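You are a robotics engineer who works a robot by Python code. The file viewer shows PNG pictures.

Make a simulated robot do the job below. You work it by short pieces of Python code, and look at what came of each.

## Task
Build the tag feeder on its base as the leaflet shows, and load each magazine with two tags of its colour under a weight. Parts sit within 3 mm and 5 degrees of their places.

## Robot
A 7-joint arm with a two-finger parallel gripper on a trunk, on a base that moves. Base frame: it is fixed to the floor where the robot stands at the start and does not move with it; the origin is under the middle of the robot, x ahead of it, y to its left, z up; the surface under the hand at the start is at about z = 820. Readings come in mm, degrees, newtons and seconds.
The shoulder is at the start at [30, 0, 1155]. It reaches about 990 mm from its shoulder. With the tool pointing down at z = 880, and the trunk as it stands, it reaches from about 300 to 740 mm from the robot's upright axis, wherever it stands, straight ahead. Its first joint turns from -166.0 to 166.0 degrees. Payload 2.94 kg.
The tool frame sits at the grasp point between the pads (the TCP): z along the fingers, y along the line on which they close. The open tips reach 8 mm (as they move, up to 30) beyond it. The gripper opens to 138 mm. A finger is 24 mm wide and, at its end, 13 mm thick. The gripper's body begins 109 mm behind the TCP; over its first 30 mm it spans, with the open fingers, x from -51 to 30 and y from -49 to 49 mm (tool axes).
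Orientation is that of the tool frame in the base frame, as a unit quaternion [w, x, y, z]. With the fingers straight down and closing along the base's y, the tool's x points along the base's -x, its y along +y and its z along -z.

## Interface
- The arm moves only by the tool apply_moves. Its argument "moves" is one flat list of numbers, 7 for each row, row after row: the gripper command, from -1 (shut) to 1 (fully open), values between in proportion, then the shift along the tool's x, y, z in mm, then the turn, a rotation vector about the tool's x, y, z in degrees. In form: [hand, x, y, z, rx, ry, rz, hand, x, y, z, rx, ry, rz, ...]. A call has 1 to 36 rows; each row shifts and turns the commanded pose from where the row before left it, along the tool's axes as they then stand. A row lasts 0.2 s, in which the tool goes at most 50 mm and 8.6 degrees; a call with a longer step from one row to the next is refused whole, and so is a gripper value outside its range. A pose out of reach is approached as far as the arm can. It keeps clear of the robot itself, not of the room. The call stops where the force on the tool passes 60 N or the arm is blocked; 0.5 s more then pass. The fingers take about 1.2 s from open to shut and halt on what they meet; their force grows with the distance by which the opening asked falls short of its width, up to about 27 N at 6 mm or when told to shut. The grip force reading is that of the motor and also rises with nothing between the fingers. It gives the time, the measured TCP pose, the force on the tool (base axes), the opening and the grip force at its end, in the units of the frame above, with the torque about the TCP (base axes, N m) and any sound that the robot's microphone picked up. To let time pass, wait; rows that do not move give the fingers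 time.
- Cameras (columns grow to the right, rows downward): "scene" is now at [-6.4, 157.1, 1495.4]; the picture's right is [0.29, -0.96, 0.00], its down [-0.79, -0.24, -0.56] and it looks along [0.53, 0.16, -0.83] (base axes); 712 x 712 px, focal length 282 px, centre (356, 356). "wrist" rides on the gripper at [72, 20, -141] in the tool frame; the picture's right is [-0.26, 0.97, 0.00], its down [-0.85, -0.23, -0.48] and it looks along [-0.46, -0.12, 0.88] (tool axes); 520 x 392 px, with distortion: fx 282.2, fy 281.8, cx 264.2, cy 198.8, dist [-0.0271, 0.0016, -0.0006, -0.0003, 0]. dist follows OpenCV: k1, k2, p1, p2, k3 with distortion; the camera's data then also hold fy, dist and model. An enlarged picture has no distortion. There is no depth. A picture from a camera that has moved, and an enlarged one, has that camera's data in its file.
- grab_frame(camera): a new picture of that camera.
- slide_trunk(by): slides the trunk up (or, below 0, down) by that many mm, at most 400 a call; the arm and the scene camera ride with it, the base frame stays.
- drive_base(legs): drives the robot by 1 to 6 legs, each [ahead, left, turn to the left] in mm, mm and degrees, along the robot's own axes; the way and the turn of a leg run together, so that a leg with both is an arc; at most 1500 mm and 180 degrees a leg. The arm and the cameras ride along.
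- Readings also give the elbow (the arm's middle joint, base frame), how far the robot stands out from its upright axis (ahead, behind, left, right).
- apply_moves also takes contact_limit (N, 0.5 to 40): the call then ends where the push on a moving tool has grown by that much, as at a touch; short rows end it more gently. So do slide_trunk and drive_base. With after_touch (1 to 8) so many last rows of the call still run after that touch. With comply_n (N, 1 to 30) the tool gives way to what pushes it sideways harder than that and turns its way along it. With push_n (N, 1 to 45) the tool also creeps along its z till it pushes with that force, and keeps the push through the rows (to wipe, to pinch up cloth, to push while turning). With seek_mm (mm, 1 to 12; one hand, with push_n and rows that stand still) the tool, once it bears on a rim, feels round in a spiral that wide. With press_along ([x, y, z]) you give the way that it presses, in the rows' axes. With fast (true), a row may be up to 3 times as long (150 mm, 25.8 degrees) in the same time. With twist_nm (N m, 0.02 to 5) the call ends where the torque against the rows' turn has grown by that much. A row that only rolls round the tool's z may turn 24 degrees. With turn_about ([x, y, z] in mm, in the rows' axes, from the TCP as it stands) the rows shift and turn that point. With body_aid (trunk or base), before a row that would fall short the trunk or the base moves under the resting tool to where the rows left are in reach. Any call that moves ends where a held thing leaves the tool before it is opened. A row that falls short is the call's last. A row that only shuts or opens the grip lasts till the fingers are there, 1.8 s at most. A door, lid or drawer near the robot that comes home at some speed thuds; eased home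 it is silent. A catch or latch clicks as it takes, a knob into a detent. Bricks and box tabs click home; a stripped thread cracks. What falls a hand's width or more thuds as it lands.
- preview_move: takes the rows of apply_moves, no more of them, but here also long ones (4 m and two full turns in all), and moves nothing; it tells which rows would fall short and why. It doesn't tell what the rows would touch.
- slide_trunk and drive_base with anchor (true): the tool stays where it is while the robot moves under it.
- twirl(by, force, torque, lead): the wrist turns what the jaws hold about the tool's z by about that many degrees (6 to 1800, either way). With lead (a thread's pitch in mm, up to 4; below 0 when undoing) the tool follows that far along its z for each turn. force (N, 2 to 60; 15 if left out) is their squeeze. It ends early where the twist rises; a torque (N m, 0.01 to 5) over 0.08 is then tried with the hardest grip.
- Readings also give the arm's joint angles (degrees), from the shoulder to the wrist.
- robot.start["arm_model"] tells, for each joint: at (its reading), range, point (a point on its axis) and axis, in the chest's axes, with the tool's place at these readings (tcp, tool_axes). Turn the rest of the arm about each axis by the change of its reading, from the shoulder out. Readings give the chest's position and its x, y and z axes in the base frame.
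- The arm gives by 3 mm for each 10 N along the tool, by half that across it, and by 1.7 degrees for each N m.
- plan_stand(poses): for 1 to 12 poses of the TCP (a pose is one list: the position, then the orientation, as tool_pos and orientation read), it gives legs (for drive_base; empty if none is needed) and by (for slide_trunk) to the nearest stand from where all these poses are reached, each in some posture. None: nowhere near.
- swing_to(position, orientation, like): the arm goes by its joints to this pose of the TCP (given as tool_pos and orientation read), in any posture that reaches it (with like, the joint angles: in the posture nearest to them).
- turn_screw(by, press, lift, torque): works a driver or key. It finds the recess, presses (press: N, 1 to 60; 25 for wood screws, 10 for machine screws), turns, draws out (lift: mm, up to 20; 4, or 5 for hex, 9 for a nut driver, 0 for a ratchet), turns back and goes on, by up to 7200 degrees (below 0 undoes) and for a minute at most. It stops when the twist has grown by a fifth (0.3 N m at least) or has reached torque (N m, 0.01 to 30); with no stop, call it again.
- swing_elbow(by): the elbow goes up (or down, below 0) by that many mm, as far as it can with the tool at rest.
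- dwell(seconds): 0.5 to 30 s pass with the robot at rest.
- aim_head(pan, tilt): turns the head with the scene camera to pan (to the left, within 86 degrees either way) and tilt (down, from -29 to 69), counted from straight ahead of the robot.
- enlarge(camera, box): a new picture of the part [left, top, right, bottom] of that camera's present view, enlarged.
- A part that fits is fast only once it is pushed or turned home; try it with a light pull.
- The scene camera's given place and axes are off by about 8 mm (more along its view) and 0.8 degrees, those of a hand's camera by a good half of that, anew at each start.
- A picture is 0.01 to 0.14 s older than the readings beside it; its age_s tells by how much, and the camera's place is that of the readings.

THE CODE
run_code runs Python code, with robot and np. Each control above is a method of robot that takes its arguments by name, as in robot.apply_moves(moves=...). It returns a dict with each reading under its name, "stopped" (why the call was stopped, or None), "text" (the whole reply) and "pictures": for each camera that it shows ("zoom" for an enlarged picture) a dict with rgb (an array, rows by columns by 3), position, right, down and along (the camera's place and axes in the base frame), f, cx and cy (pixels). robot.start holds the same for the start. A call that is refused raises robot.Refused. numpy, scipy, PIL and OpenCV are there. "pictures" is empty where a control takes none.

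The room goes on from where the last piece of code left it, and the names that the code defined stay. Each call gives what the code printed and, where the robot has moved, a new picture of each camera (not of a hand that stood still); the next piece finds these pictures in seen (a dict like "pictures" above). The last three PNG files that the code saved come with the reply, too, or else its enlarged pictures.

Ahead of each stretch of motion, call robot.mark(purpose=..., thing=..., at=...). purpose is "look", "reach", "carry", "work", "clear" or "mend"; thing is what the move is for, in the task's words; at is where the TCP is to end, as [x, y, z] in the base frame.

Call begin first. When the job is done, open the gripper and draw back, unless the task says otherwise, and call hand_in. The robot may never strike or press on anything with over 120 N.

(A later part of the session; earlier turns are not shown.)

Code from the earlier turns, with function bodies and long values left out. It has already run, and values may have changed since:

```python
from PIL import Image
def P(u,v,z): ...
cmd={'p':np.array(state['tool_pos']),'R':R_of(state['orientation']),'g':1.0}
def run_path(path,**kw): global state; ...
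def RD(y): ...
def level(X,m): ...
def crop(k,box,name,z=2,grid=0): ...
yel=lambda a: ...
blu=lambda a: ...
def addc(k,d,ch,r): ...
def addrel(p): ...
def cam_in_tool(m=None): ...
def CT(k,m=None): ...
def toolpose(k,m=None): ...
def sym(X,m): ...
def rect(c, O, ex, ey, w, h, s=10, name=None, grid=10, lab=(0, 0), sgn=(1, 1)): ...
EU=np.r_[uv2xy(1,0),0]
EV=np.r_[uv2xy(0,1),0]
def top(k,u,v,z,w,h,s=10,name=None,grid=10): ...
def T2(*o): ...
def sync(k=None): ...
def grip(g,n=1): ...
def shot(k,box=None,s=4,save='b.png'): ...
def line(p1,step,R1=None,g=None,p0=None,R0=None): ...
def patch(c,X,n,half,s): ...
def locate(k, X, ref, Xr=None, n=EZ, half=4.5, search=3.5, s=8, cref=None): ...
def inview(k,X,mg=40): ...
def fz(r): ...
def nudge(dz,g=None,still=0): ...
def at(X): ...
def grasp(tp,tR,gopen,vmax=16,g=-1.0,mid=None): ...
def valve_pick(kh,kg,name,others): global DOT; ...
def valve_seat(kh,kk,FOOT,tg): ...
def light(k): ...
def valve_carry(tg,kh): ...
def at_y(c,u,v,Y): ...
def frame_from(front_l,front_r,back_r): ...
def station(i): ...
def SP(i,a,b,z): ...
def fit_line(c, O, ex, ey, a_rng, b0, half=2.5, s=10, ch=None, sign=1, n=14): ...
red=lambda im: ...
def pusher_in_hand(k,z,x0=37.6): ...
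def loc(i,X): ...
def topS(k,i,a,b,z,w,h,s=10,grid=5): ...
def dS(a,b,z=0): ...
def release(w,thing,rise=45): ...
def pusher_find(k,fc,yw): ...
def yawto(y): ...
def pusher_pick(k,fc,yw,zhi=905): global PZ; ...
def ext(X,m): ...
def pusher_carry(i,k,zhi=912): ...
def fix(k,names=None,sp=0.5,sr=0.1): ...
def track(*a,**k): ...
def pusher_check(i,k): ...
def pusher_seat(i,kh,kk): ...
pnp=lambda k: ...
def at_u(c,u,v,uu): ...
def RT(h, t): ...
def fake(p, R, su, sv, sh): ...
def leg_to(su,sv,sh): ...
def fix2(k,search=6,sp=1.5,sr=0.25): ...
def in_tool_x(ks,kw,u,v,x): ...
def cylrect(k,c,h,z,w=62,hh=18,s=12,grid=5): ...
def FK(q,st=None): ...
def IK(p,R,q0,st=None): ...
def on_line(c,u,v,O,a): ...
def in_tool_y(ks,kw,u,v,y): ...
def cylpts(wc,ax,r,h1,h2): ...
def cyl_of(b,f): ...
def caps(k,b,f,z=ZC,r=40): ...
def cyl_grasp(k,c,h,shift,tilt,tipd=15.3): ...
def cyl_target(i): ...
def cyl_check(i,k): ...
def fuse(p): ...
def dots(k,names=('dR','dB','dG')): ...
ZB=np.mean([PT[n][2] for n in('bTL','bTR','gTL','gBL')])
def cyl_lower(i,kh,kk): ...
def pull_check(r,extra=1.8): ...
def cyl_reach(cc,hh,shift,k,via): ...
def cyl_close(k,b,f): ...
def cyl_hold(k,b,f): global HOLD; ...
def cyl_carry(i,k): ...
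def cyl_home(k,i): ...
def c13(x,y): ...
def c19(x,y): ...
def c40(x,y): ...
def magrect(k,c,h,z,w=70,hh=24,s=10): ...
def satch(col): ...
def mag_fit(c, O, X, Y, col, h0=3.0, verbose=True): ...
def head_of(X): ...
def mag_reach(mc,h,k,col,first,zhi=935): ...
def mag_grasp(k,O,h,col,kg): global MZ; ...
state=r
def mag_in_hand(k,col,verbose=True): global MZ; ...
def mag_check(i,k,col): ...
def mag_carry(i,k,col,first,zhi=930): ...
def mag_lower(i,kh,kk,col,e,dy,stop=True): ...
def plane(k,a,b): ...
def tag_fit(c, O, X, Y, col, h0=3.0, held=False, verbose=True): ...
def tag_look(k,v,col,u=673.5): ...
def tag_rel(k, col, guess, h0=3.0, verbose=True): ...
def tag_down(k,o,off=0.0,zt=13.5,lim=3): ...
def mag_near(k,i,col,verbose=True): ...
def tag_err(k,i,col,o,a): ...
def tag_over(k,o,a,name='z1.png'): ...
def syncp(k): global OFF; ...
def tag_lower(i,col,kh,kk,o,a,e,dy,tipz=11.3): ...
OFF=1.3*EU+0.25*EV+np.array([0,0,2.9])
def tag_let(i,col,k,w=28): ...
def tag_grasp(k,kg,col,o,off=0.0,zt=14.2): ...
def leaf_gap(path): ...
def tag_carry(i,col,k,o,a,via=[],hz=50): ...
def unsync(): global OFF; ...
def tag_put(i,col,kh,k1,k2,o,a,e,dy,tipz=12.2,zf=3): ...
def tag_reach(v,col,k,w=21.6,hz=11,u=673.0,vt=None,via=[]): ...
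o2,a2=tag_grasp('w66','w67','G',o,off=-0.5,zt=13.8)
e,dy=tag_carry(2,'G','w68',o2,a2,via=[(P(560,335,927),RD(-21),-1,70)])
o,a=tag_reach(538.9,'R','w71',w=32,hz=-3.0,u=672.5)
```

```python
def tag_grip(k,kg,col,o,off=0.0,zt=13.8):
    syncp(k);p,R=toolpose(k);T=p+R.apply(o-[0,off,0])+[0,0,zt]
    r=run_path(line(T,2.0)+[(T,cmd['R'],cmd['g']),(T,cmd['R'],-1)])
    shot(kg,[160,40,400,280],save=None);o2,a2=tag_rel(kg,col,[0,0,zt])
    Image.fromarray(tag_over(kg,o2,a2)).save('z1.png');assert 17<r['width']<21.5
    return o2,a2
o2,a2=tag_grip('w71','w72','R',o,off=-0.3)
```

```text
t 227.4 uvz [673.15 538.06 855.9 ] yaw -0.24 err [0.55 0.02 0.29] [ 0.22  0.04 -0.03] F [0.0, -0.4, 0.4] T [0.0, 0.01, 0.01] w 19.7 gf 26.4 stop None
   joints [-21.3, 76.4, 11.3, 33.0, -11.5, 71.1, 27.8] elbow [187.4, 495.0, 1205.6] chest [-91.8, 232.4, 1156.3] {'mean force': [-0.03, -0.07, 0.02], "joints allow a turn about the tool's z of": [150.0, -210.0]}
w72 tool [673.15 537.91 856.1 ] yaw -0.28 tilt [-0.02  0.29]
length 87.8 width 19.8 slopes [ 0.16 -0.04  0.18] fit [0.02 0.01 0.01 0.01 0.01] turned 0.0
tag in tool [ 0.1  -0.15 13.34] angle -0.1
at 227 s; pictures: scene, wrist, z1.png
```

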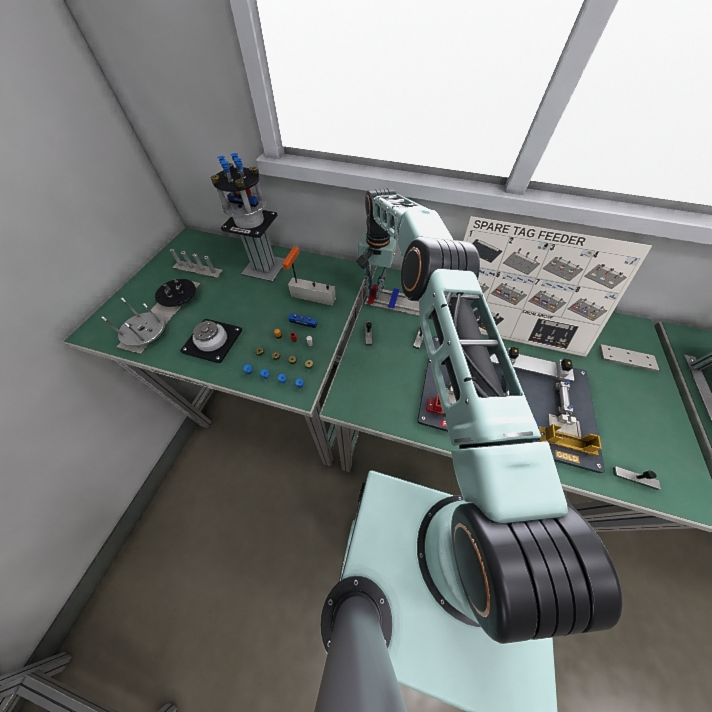

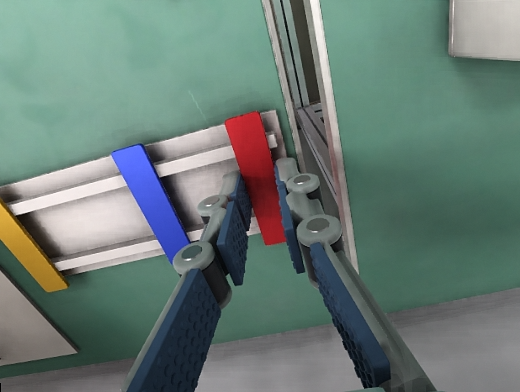

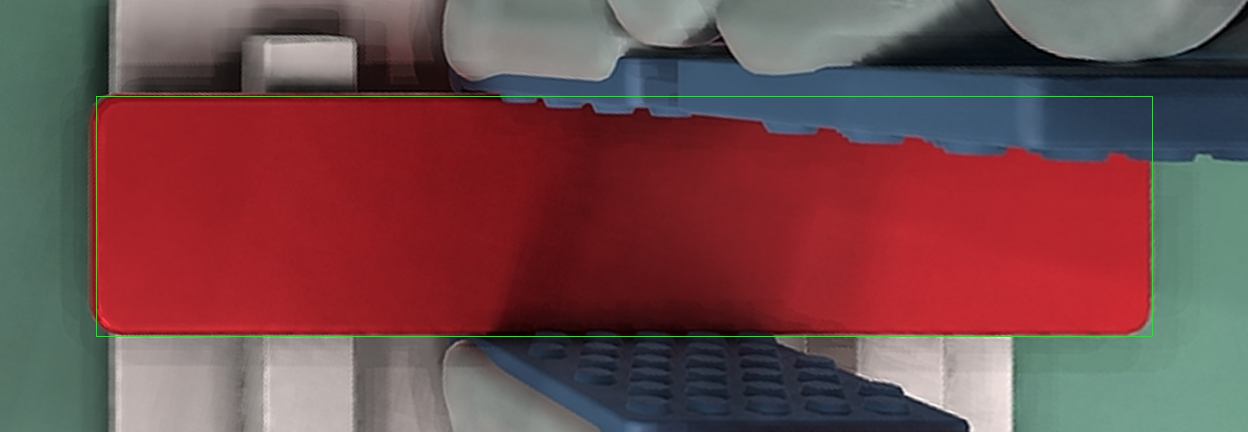

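```python
e,dy=tag_carry(0,'R','w73',o2,a2)
```

```text
offset [-1.73  3.49] 1.63
leaflet gap 107.2
t 231.2 uvz [330.01 250.58 906.7 ] yaw -90.32 err [-1.54  0.32  0.09] [ 0.25 -0.03  0.09] F [0.0, -0.1, -0.7] T [0.01, 0.0, -0.03] w 19.7 gf 27.5 stop None
   joints [-8.1, 16.8, -8.3, 142.2, 7.2, 21.2, 83.6] elbow [59.3, 305.4, 1489.3] chest [-91.7, 232.4, 1156.5] {"joints allow a turn about the tool's z of": [150.0, -330.0]}
w73 tool [330.4  250.64 906.11] yaw -90.39 tilt [0.09 0.3 ]
w73 n 16 DV [-0.   -0.14 -0.04  0.05  0.02  0.03] err mean 0.49 max 2.0
w73 tool [330.39 250.62 906.01] yaw -90.36 tilt [0.2  0.29]
magazine at -0.08 0.5 width 34.27 end slope 1.35 [0.02 0.03 0.12]
tag bottom [-0.79  0.5  49.4 ] yaw 0.05
at 231 s; pictures: scene, wrist, z1.png, z2.png
```

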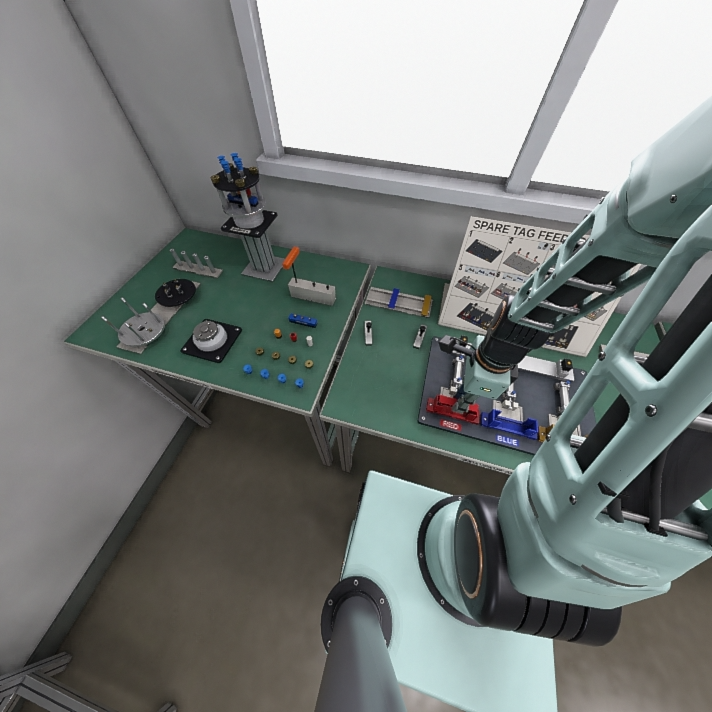

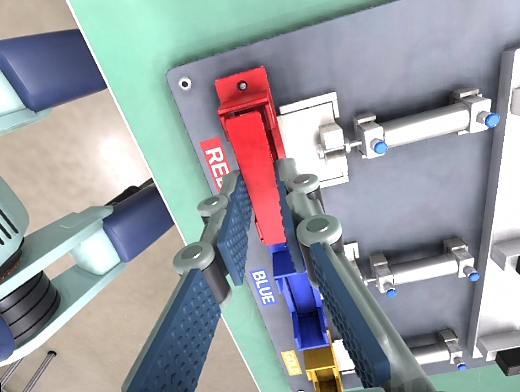

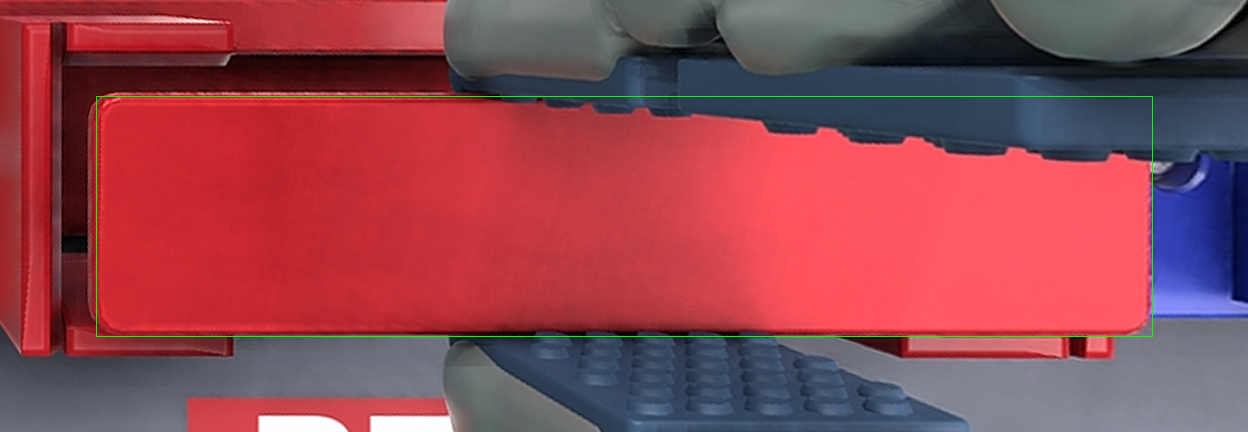

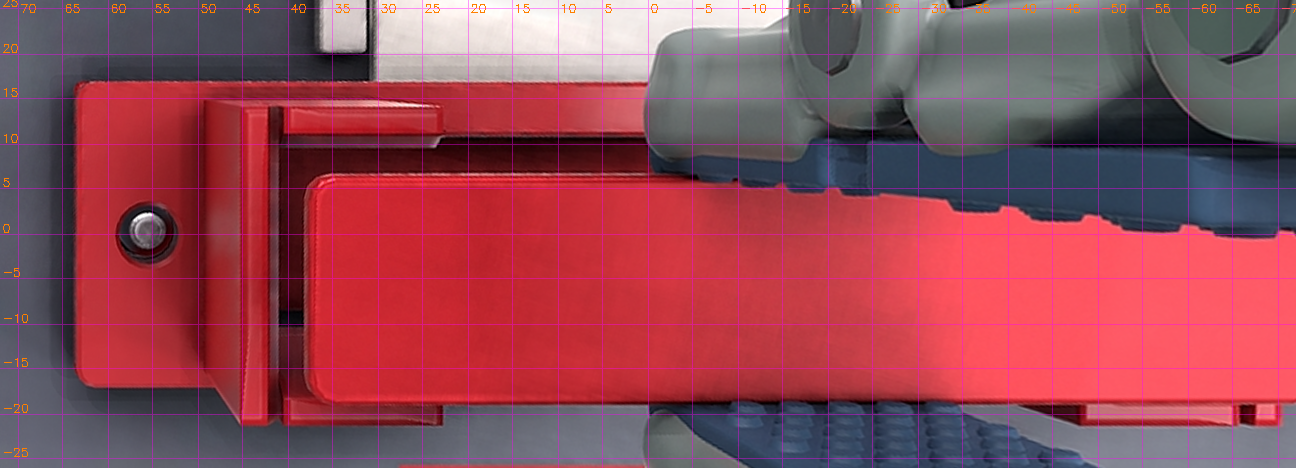

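```python
tag_put(0,'R','w73','w74','w75',o2,a2,e*np.array([0.6,0.8,1]),dy,zf=6)
```

```text
t 234.1 uvz [332.33 250.17 872.4 ] yaw -90.32 err [1.38 0.51 0.43] [ 0.25 -0.03  0.04] F [0.1, -0.4, -0.3] T [0.01, 0.02, 0.02] w 19.7 gf 26.8 stop None
   joints [-5.6, 23.2, -5.8, 142.0, 9.8, 14.9, 81.0] elbow [91.6, 320.9, 1473.7] chest [-91.9, 232.4, 1156.5] {"joints allow a turn about the tool's z of": [150.0, -330.0]}
w74 tool [331.41 250.11 873.34] yaw -90.35 tilt [0.11 0.32]
w74 n 3 DV [-0.1   0.24 -0.1   0.02 -0.   -0.04] err mean 1.29 max 2.1
w74 tool [331.38 250.41 873.22] yaw -90.39 tilt [0.23 0.27]
magazine at 0.05 0.81 width 34.24 end slope -0.02 [0.02 0.01 0.07]
tag bottom [ 0.09 -0.02 16.61] yaw 0.03
not released
at 234 s; pictures: scene, wrist, z1.png
```

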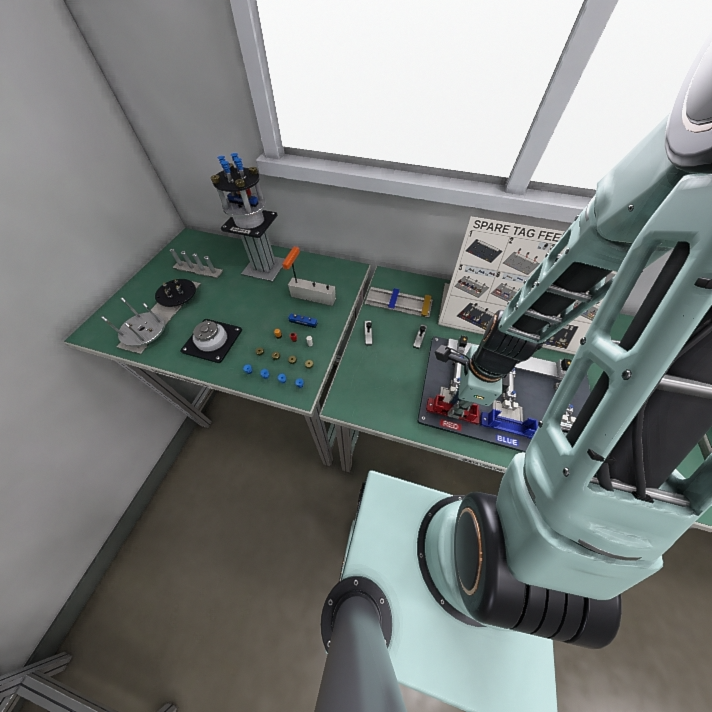

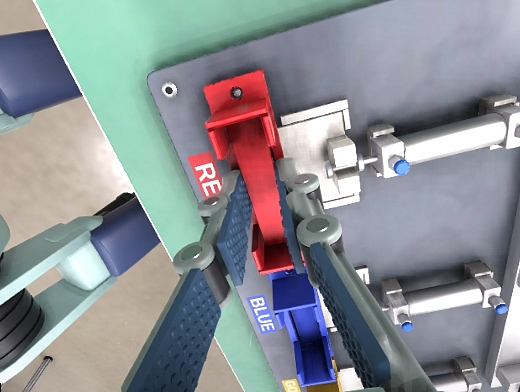

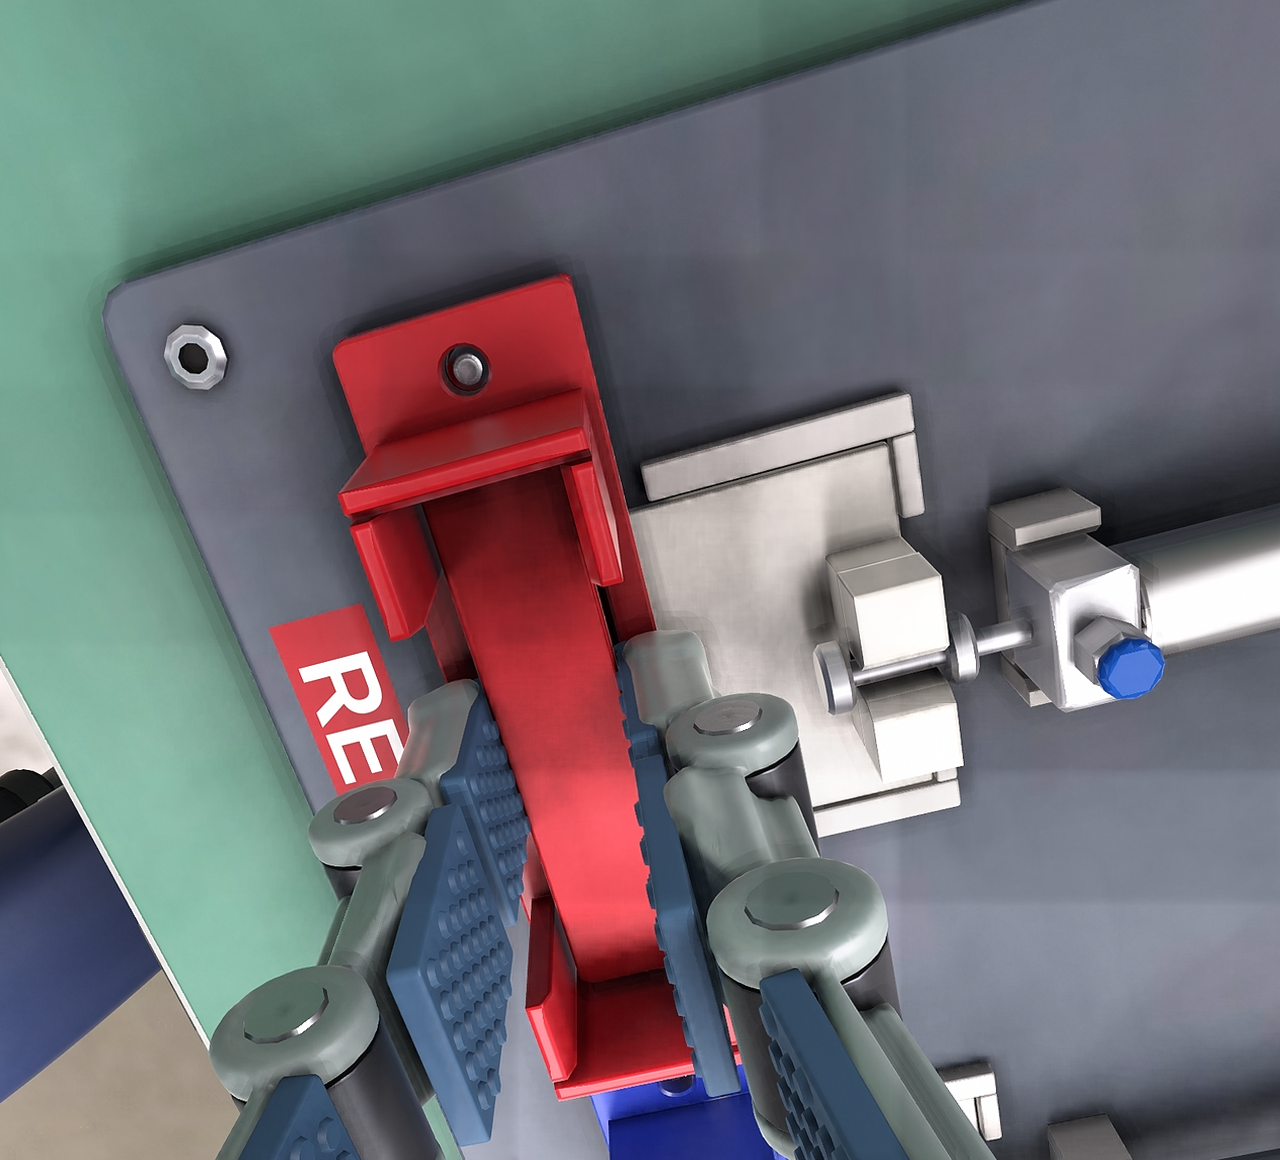

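```python
def tag_put(i,col,kh,k1,k2,o,a,e,dy,tipz=11.6,zf=6):
    e2,dy2=tag_lower(i,col,kh,k1,o,a,e,dy,tipz)
    if state['stopped'] or np.abs(e2[:2]).max()>1.3 or e2[2]>17.5: print('not released');return
    tag_let(i,col,k2);Image.fromarray(topS(k2,i,0,0,ZB+zf,72,22,9,5)).save('z2.png')
tag_let(0,'R','w75');Image.fromarray(topS('w75',0,0,0,ZB+6,72,22,9,5)).save('z2.png')
```

```text
t 234.7 uvz [332.33 250.17 872.2 ] yaw -90.32 err [1.38 0.51 0.23] [ 0.25 -0.03  0.04] F [0.6, -0.6, -0.7] T [-0.01, -0.02, -0.03] w 27.6 gf 0.0 stop None
   joints [-5.6, 23.2, -5.8, 142.0, 9.8, 14.8, 81.0] elbow [92.8, 320.9, 1472.8] chest [-91.8, 232.4, 1156.5] {'mean force': [0.01, -0.38, 0.08], "joints allow a turn about the tool's z of": [150.0, -330.0]}
w75 tool [331.43 250.09 873.14] yaw -90.35 tilt [0.1  0.31]
w75 n 2 DV [-0.05  0.35 -0.09  0.03 -0.   -0.02] err mean 1.59 max 1.8
w75 tool [331.53 250.5  873.02] yaw -90.38 tilt [0.22 0.28]
at 235 s; pictures: scene, wrist, z1.png, z2.png
```

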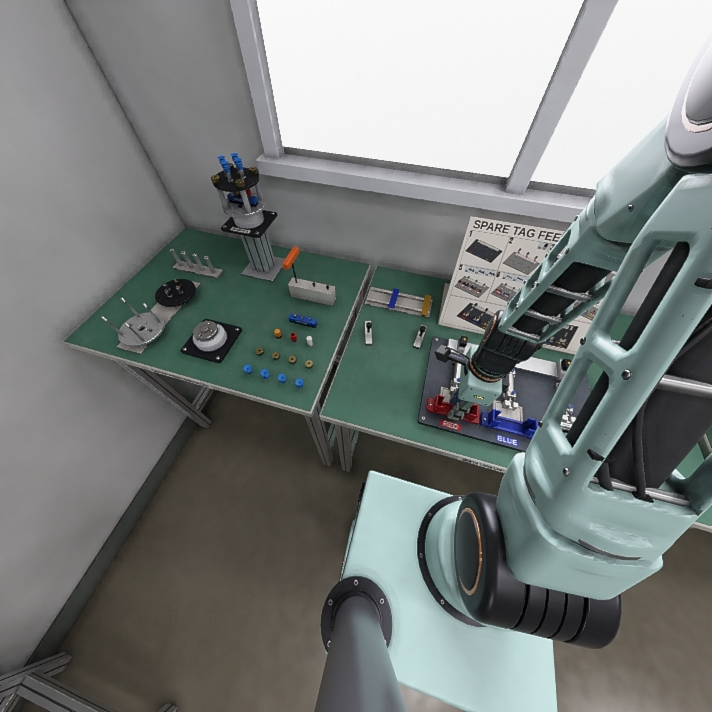

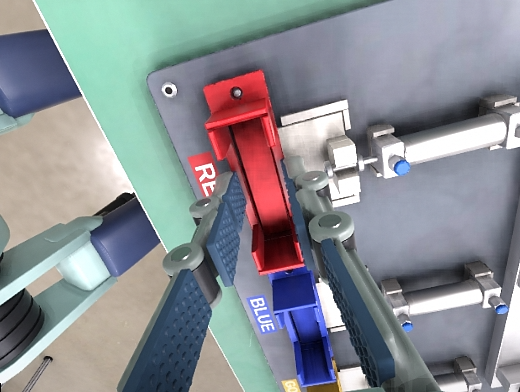

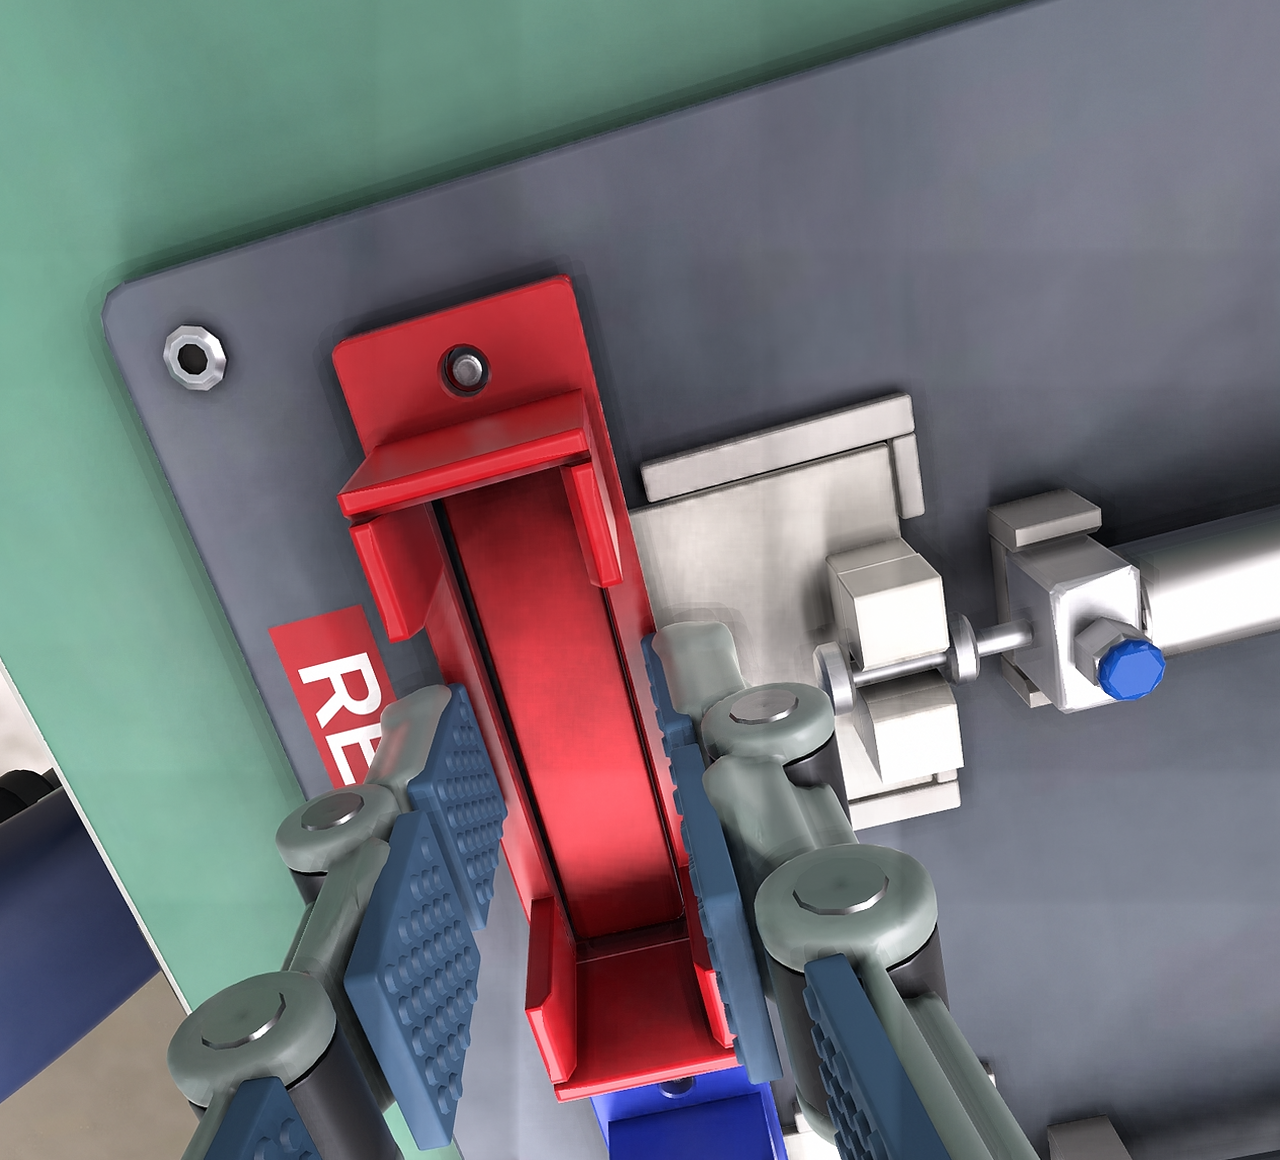

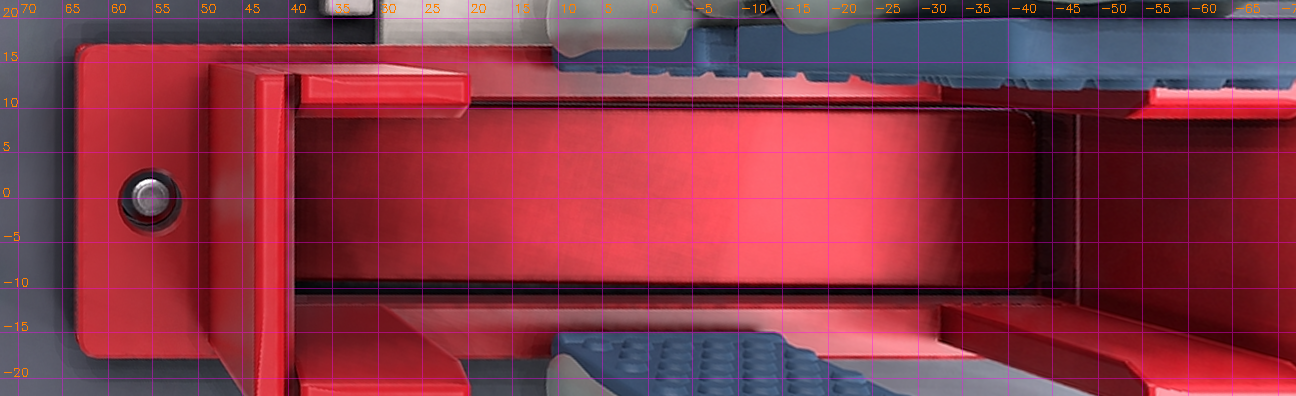

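```python
BIAS=-1.8*EU+3.6*EV
o,a=tag_reach(468.8,'B','w76',w=32,hz=-3.0,u=672.5)
if abs(o[1])<4 and abs(o[0])<4 and 14.5<o[2]<21 and abs(a)<2: o2,a2=tag_grip('w76','w77','B',o,off=-0.3,zt=14.2)
```

```text
offset [-2.13  3.92] -0.6
leaflet gap 72.2
t 238.8 uvz [674.09 467.42 860.3 ] yaw -0.49 err [ 1.99 -0.67  1.6 ] [ 0.16 -0.2  -0.14] F [0.7, 0.0, -0.1] T [0.01, 0.0, -0.01] w 30.7 gf 0.0 stop None
   joints [-14.0, 68.3, 12.3, 49.2, -12.7, 63.3, 24.7] elbow [210.1, 452.5, 1256.8] chest [-91.9, 232.3, 1156.2] {"joints allow a turn about the tool's z of": [160.0, -210.0]}
w76 tool [673.46 467.92 859.95] yaw -0.51 tilt [0.11 0.22]
length 87.79 width 19.84 slopes [ 0.15 -0.07  0.16] fit [0.02 0.   0.01 0.03 0.02] turned -0.0
tag in tool [ 0.5   0.88 17.44] angle -0.22
tag at [673.02 468.86 842.52]
t 240.0 uvz [673.11 468.47 857.8 ] yaw -0.49 err [ 0.34 -0.6   1.08] [ 0.27 -0.18  0.02] F [0.3, -0.7, -0.9] T [-0.01, 0.01, 0.01] w 20.3 gf 27.2 stop None
   joints [-14.2, 68.5, 12.2, 49.2, -12.7, 63.0, 24.8] elbow [210.9, 457.8, 1256.3] chest [-91.9, 232.4, 1156.2] {'mean force': [0.06, -0.09, 0.23], "joints allow a turn about the tool's z of": [160.0, -210.0]}
w77 tool [673.   469.02 857.79] yaw -0.54 tilt [0.16 0.3 ]
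length 87.8 width 19.84 slopes [ 0.17 -0.06  0.2 ] fit [0.02 0.01 0.02 0.01 0.01] turned -0.0
tag in tool [ 0.24 -0.16 15.12] angle -0.27
at 240 s; pictures: scene, wrist, z1.png
```

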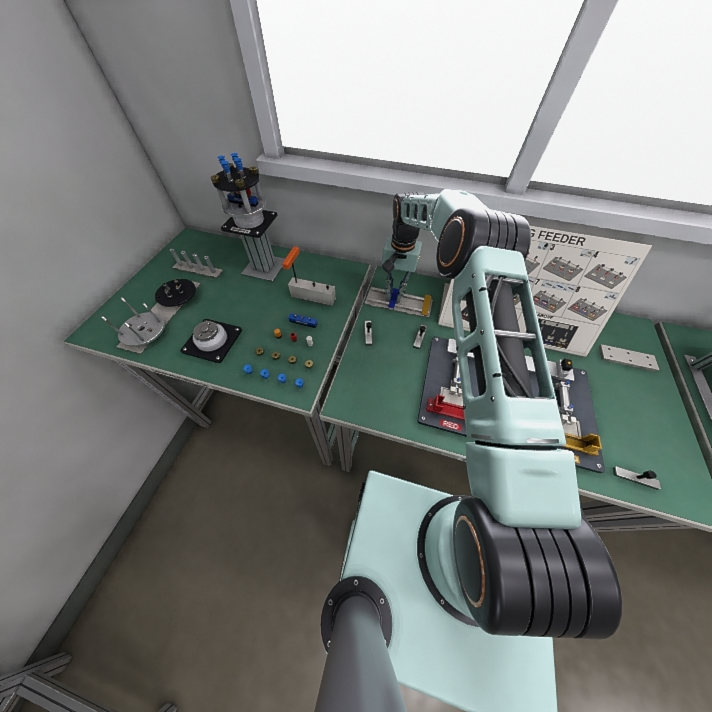

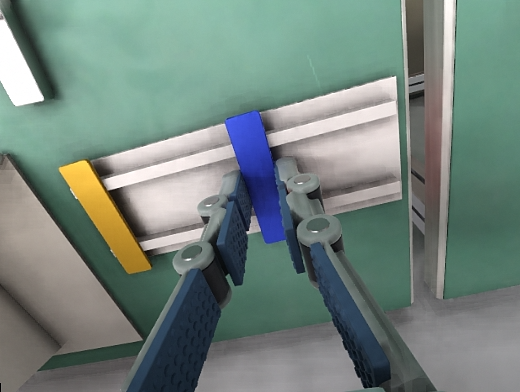

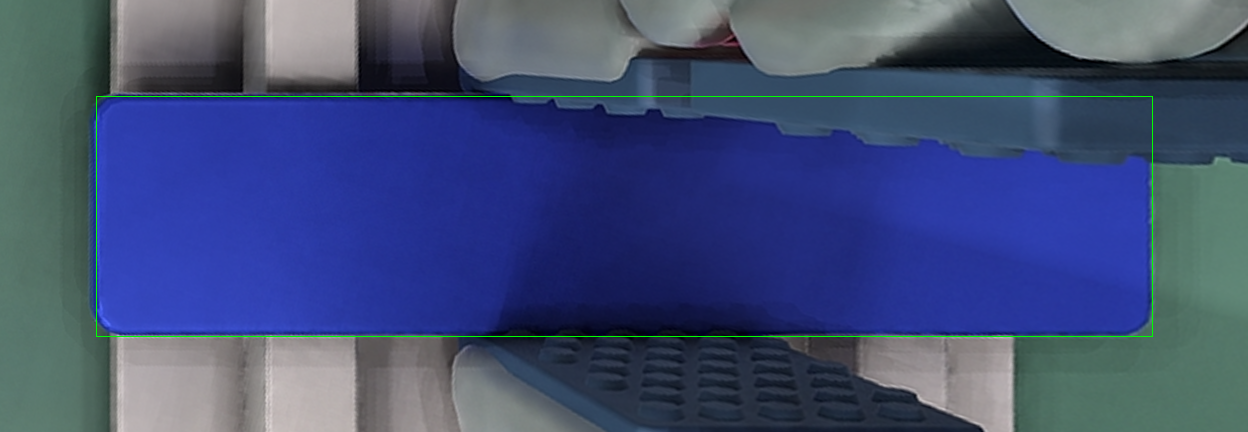

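```python
e,dy=tag_carry(1,'B','w78',o2,a2)
```

```text
offset [-0.84  2.72] 1.25
leaflet gap 46.9
t 243.9 uvz [330.53 115.94 907.7 ] yaw -90.48 err [ 0.55 -1.52 -0.69] [ 0.06 -0.32  0.1 ] F [0.3, 0.8, -0.1] T [-0.03, 0.01, -0.01] w 20.3 gf 26.8 stop None
   joints [15.3, 19.2, -9.4, 136.9, 7.9, 24.2, 59.0] elbow [86.8, 255.0, 1485.5] chest [-92.0, 232.4, 1156.4] {"joints allow a turn about the tool's z of": [170.0, -300.0]}
w78 tool [330.73 116.07 908.17] yaw -90.6 tilt [0.29 0.09]
w78 n 11 DV [ 0.03  0.29 -0.02  0.06  0.    0.05] err mean 0.29 max 0.9
w78 tool [330.98 116.46 908.06] yaw -90.56 tilt [0.32 0.03]
magazine at -0.17 -0.23 width 34.24 end slope 0.05 [0.03 0.01 0.01]
tag bottom [ 0.65 -0.85 49.67] yaw 0.03
at 244 s; pictures: scene, wrist, z1.png, z2.png
```

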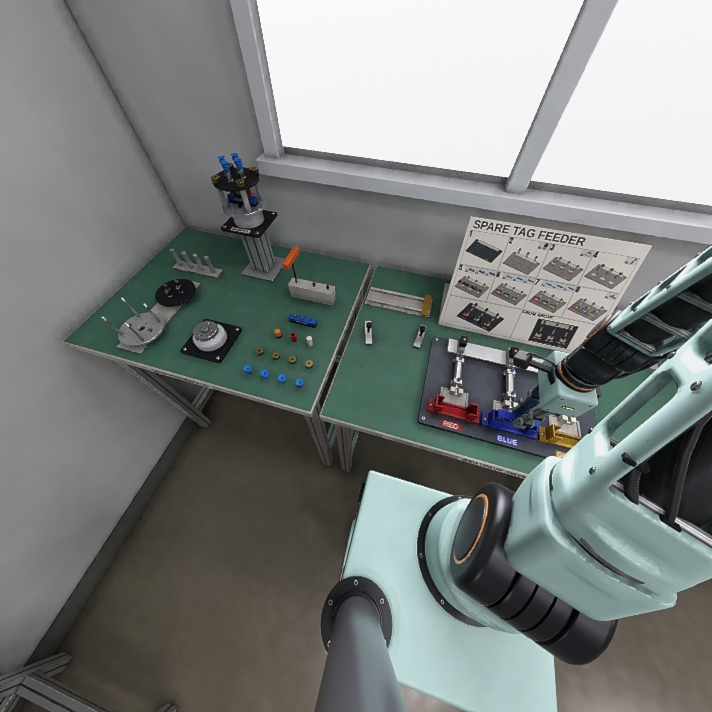

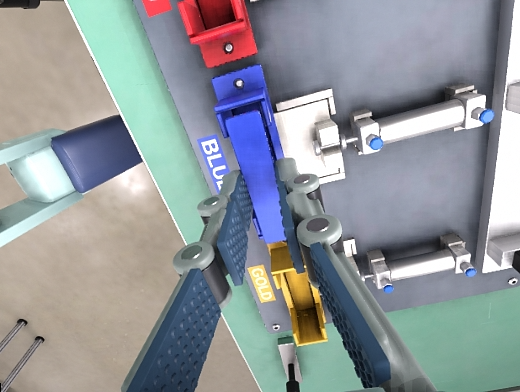

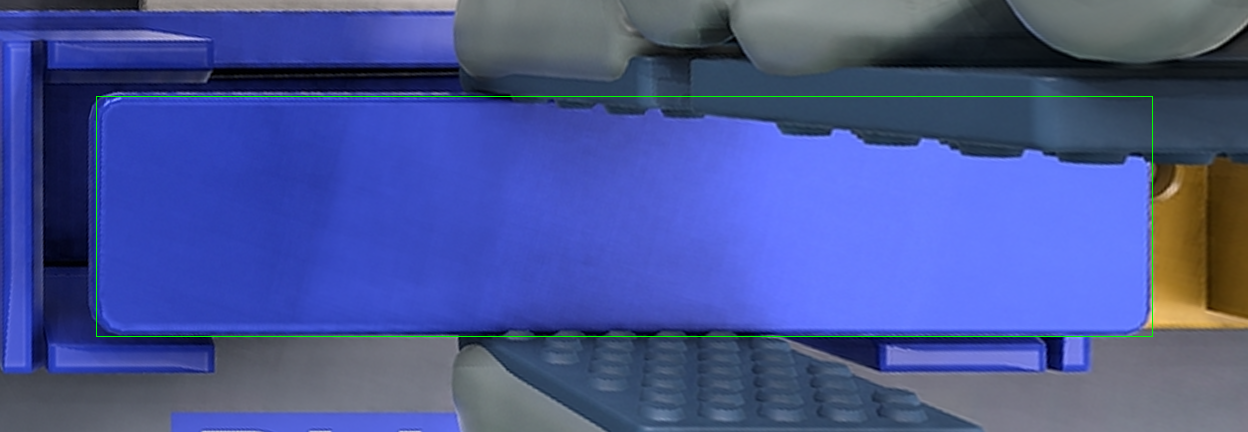

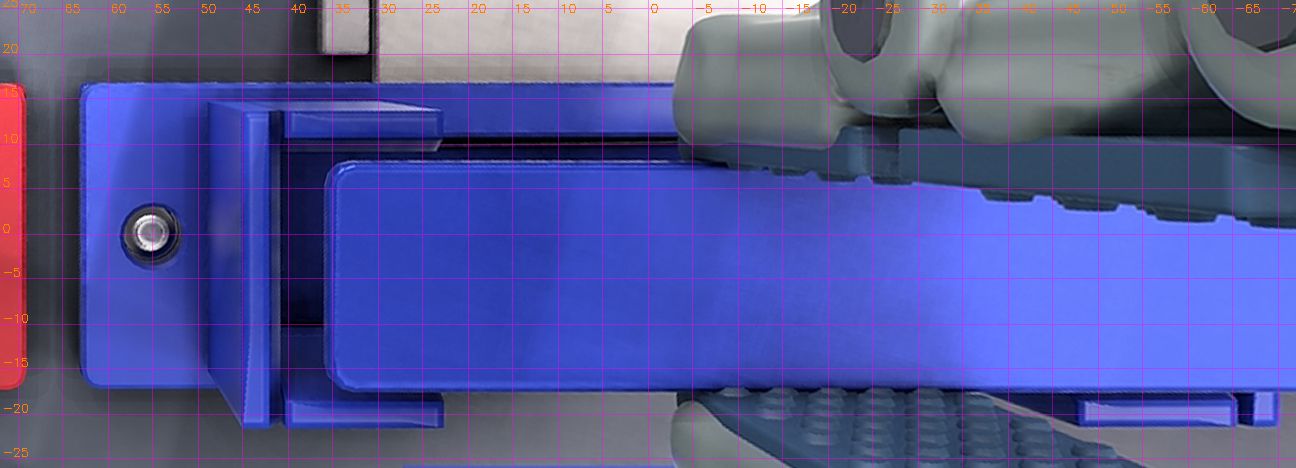

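```python
tag_put(1,'B','w78','w79','w80',o2,a2,e*np.array([1.2,0.8,1]),dy,tipz=11.9)
```

```text
t 247.1 uvz [330.47 117.37 870.2 ] yaw -90.48 err [ 0.16  0.31 -1.47] [ 0.06 -0.32  0.07] F [0.0, 0.0, 0.2] T [-0.01, -0.02, 0.0] w 20.3 gf 27.2 stop stopped in row 12: the force on the tool changed by as much as was asked; the commanded pose now lies on the row's line, as far along as the tool got
   joints [17.5, 25.6, -7.0, 137.1, 10.4, 17.6, 56.6] elbow [124.4, 256.6, 1469.6] chest [-91.8, 232.4, 1156.4] {"joints allow a turn about the tool's z of": [170.0, -300.0], 'stopped in row 12': "the force on the tool changed by as much as was asked; the commanded pose now lies on the row's line, as far along as the tool got"}
w79 tool [330.67 117.21 870.83] yaw -90.6 tilt [0.29 0.07]
w79 n 3 DV [-0.14 -0.66 -0.4  -0.03  0.01  0.07] err mean 0.7 max 1.1
w79 tool [330.32 116.56 870.47] yaw -90.53 tilt [ 0.28 -0.07]
magazine at 0.21 -0.39 width 33.92 end slope -0.04 [0.01 0.01 0.01]
tag bottom [-0.4  -0.62 12.08] yaw 0.05
not released
at 247 s; pictures: scene, wrist, z1.png
```

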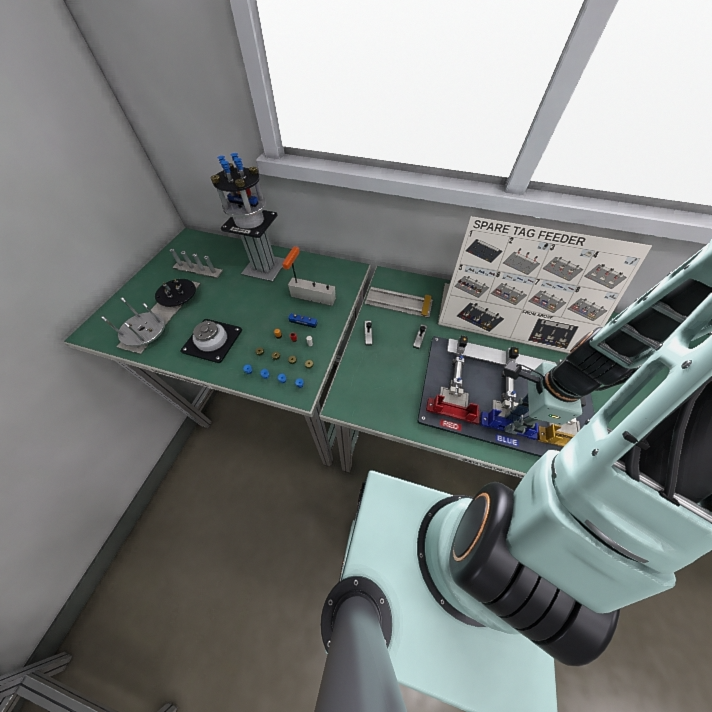

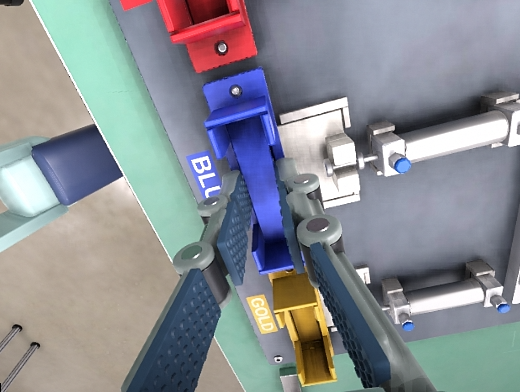

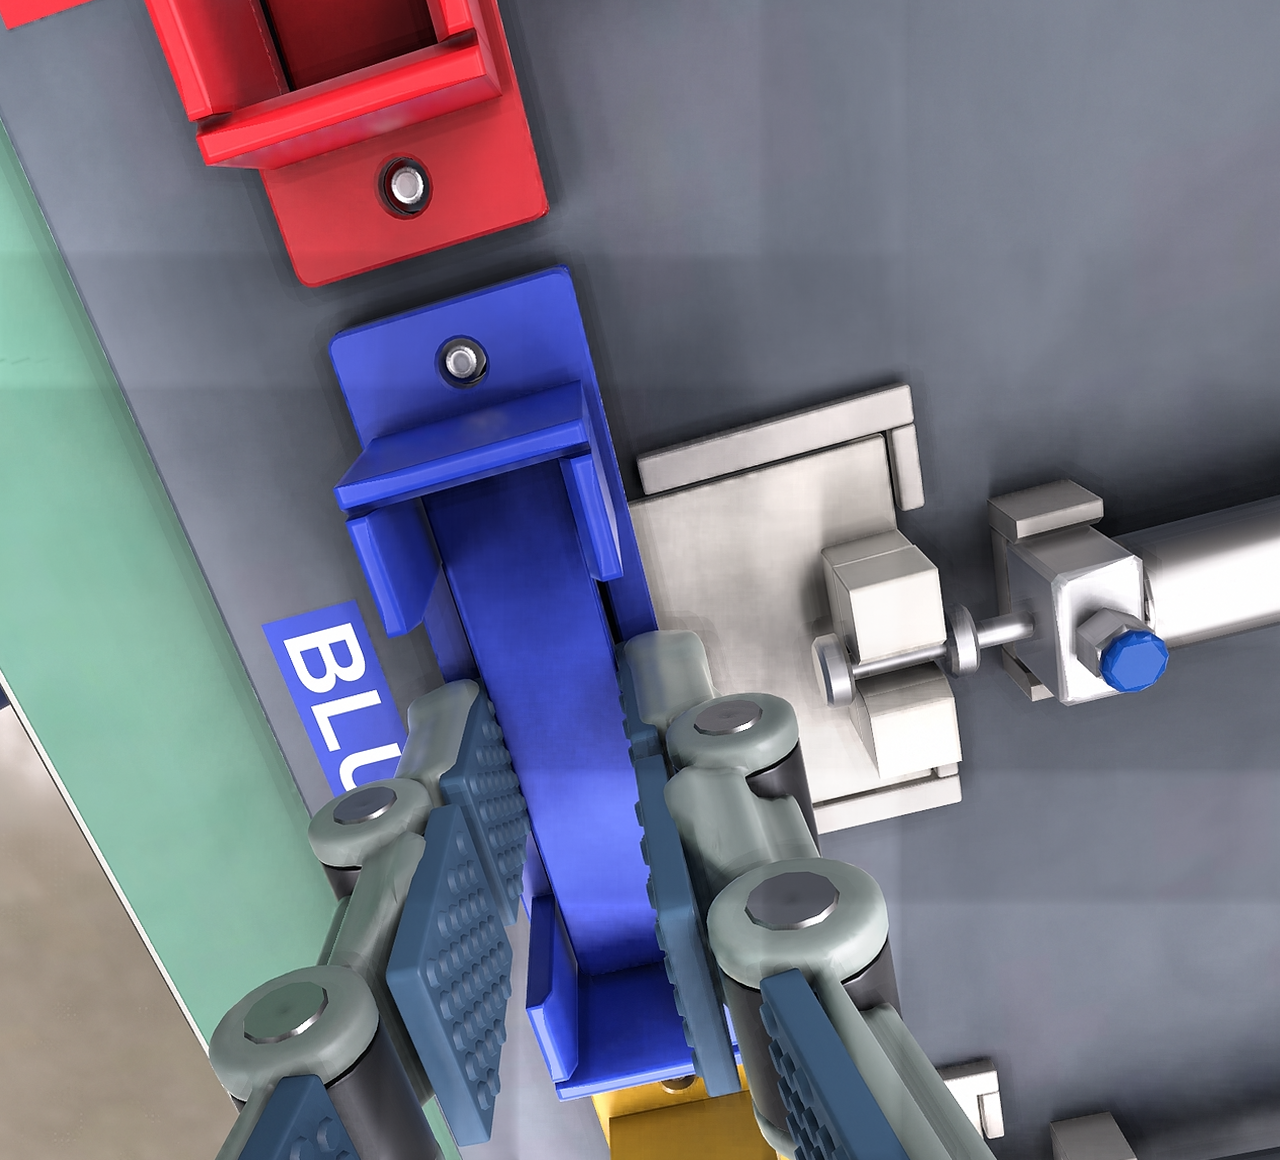

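```python
OFF[2]=0
tag_let(1,'B','w80');Image.fromarray(topS('w80',1,0,0,ZB+6,72,22,9,5)).save('z2.png')
```

```text
t 247.7 uvz [330.69 117.38 870.7 ] yaw -90.48 err [0.2 0.1 0.5] [0. 0. 0.] F [0.6, 0.2, 1.7] T [0.0, 0.01, 0.01] w 27.7 gf 0.0 stop None
   joints [17.4, 25.5, -7.1, 137.1, 10.4, 17.6, 56.6] elbow [122.1, 253.7, 1467.3] chest [-91.8, 232.4, 1156.4] {'mean force': [0.69, 0.07, 0.79], "joints allow a turn about the tool's z of": [170.0, -300.0]}
w80 tool [330.86 117.23 871.29] yaw -90.6 tilt [0.29 0.07]
w80 n 3 DV [-0.16 -0.37  0.28 -0.04  0.01 -0.02] err mean 1.64 max 2.4
w80 tool [330.47 116.89 871.61] yaw -90.62 tilt [ 0.27 -0.07]
at 248 s; pictures: scene, wrist, z1.png, z2.png
```

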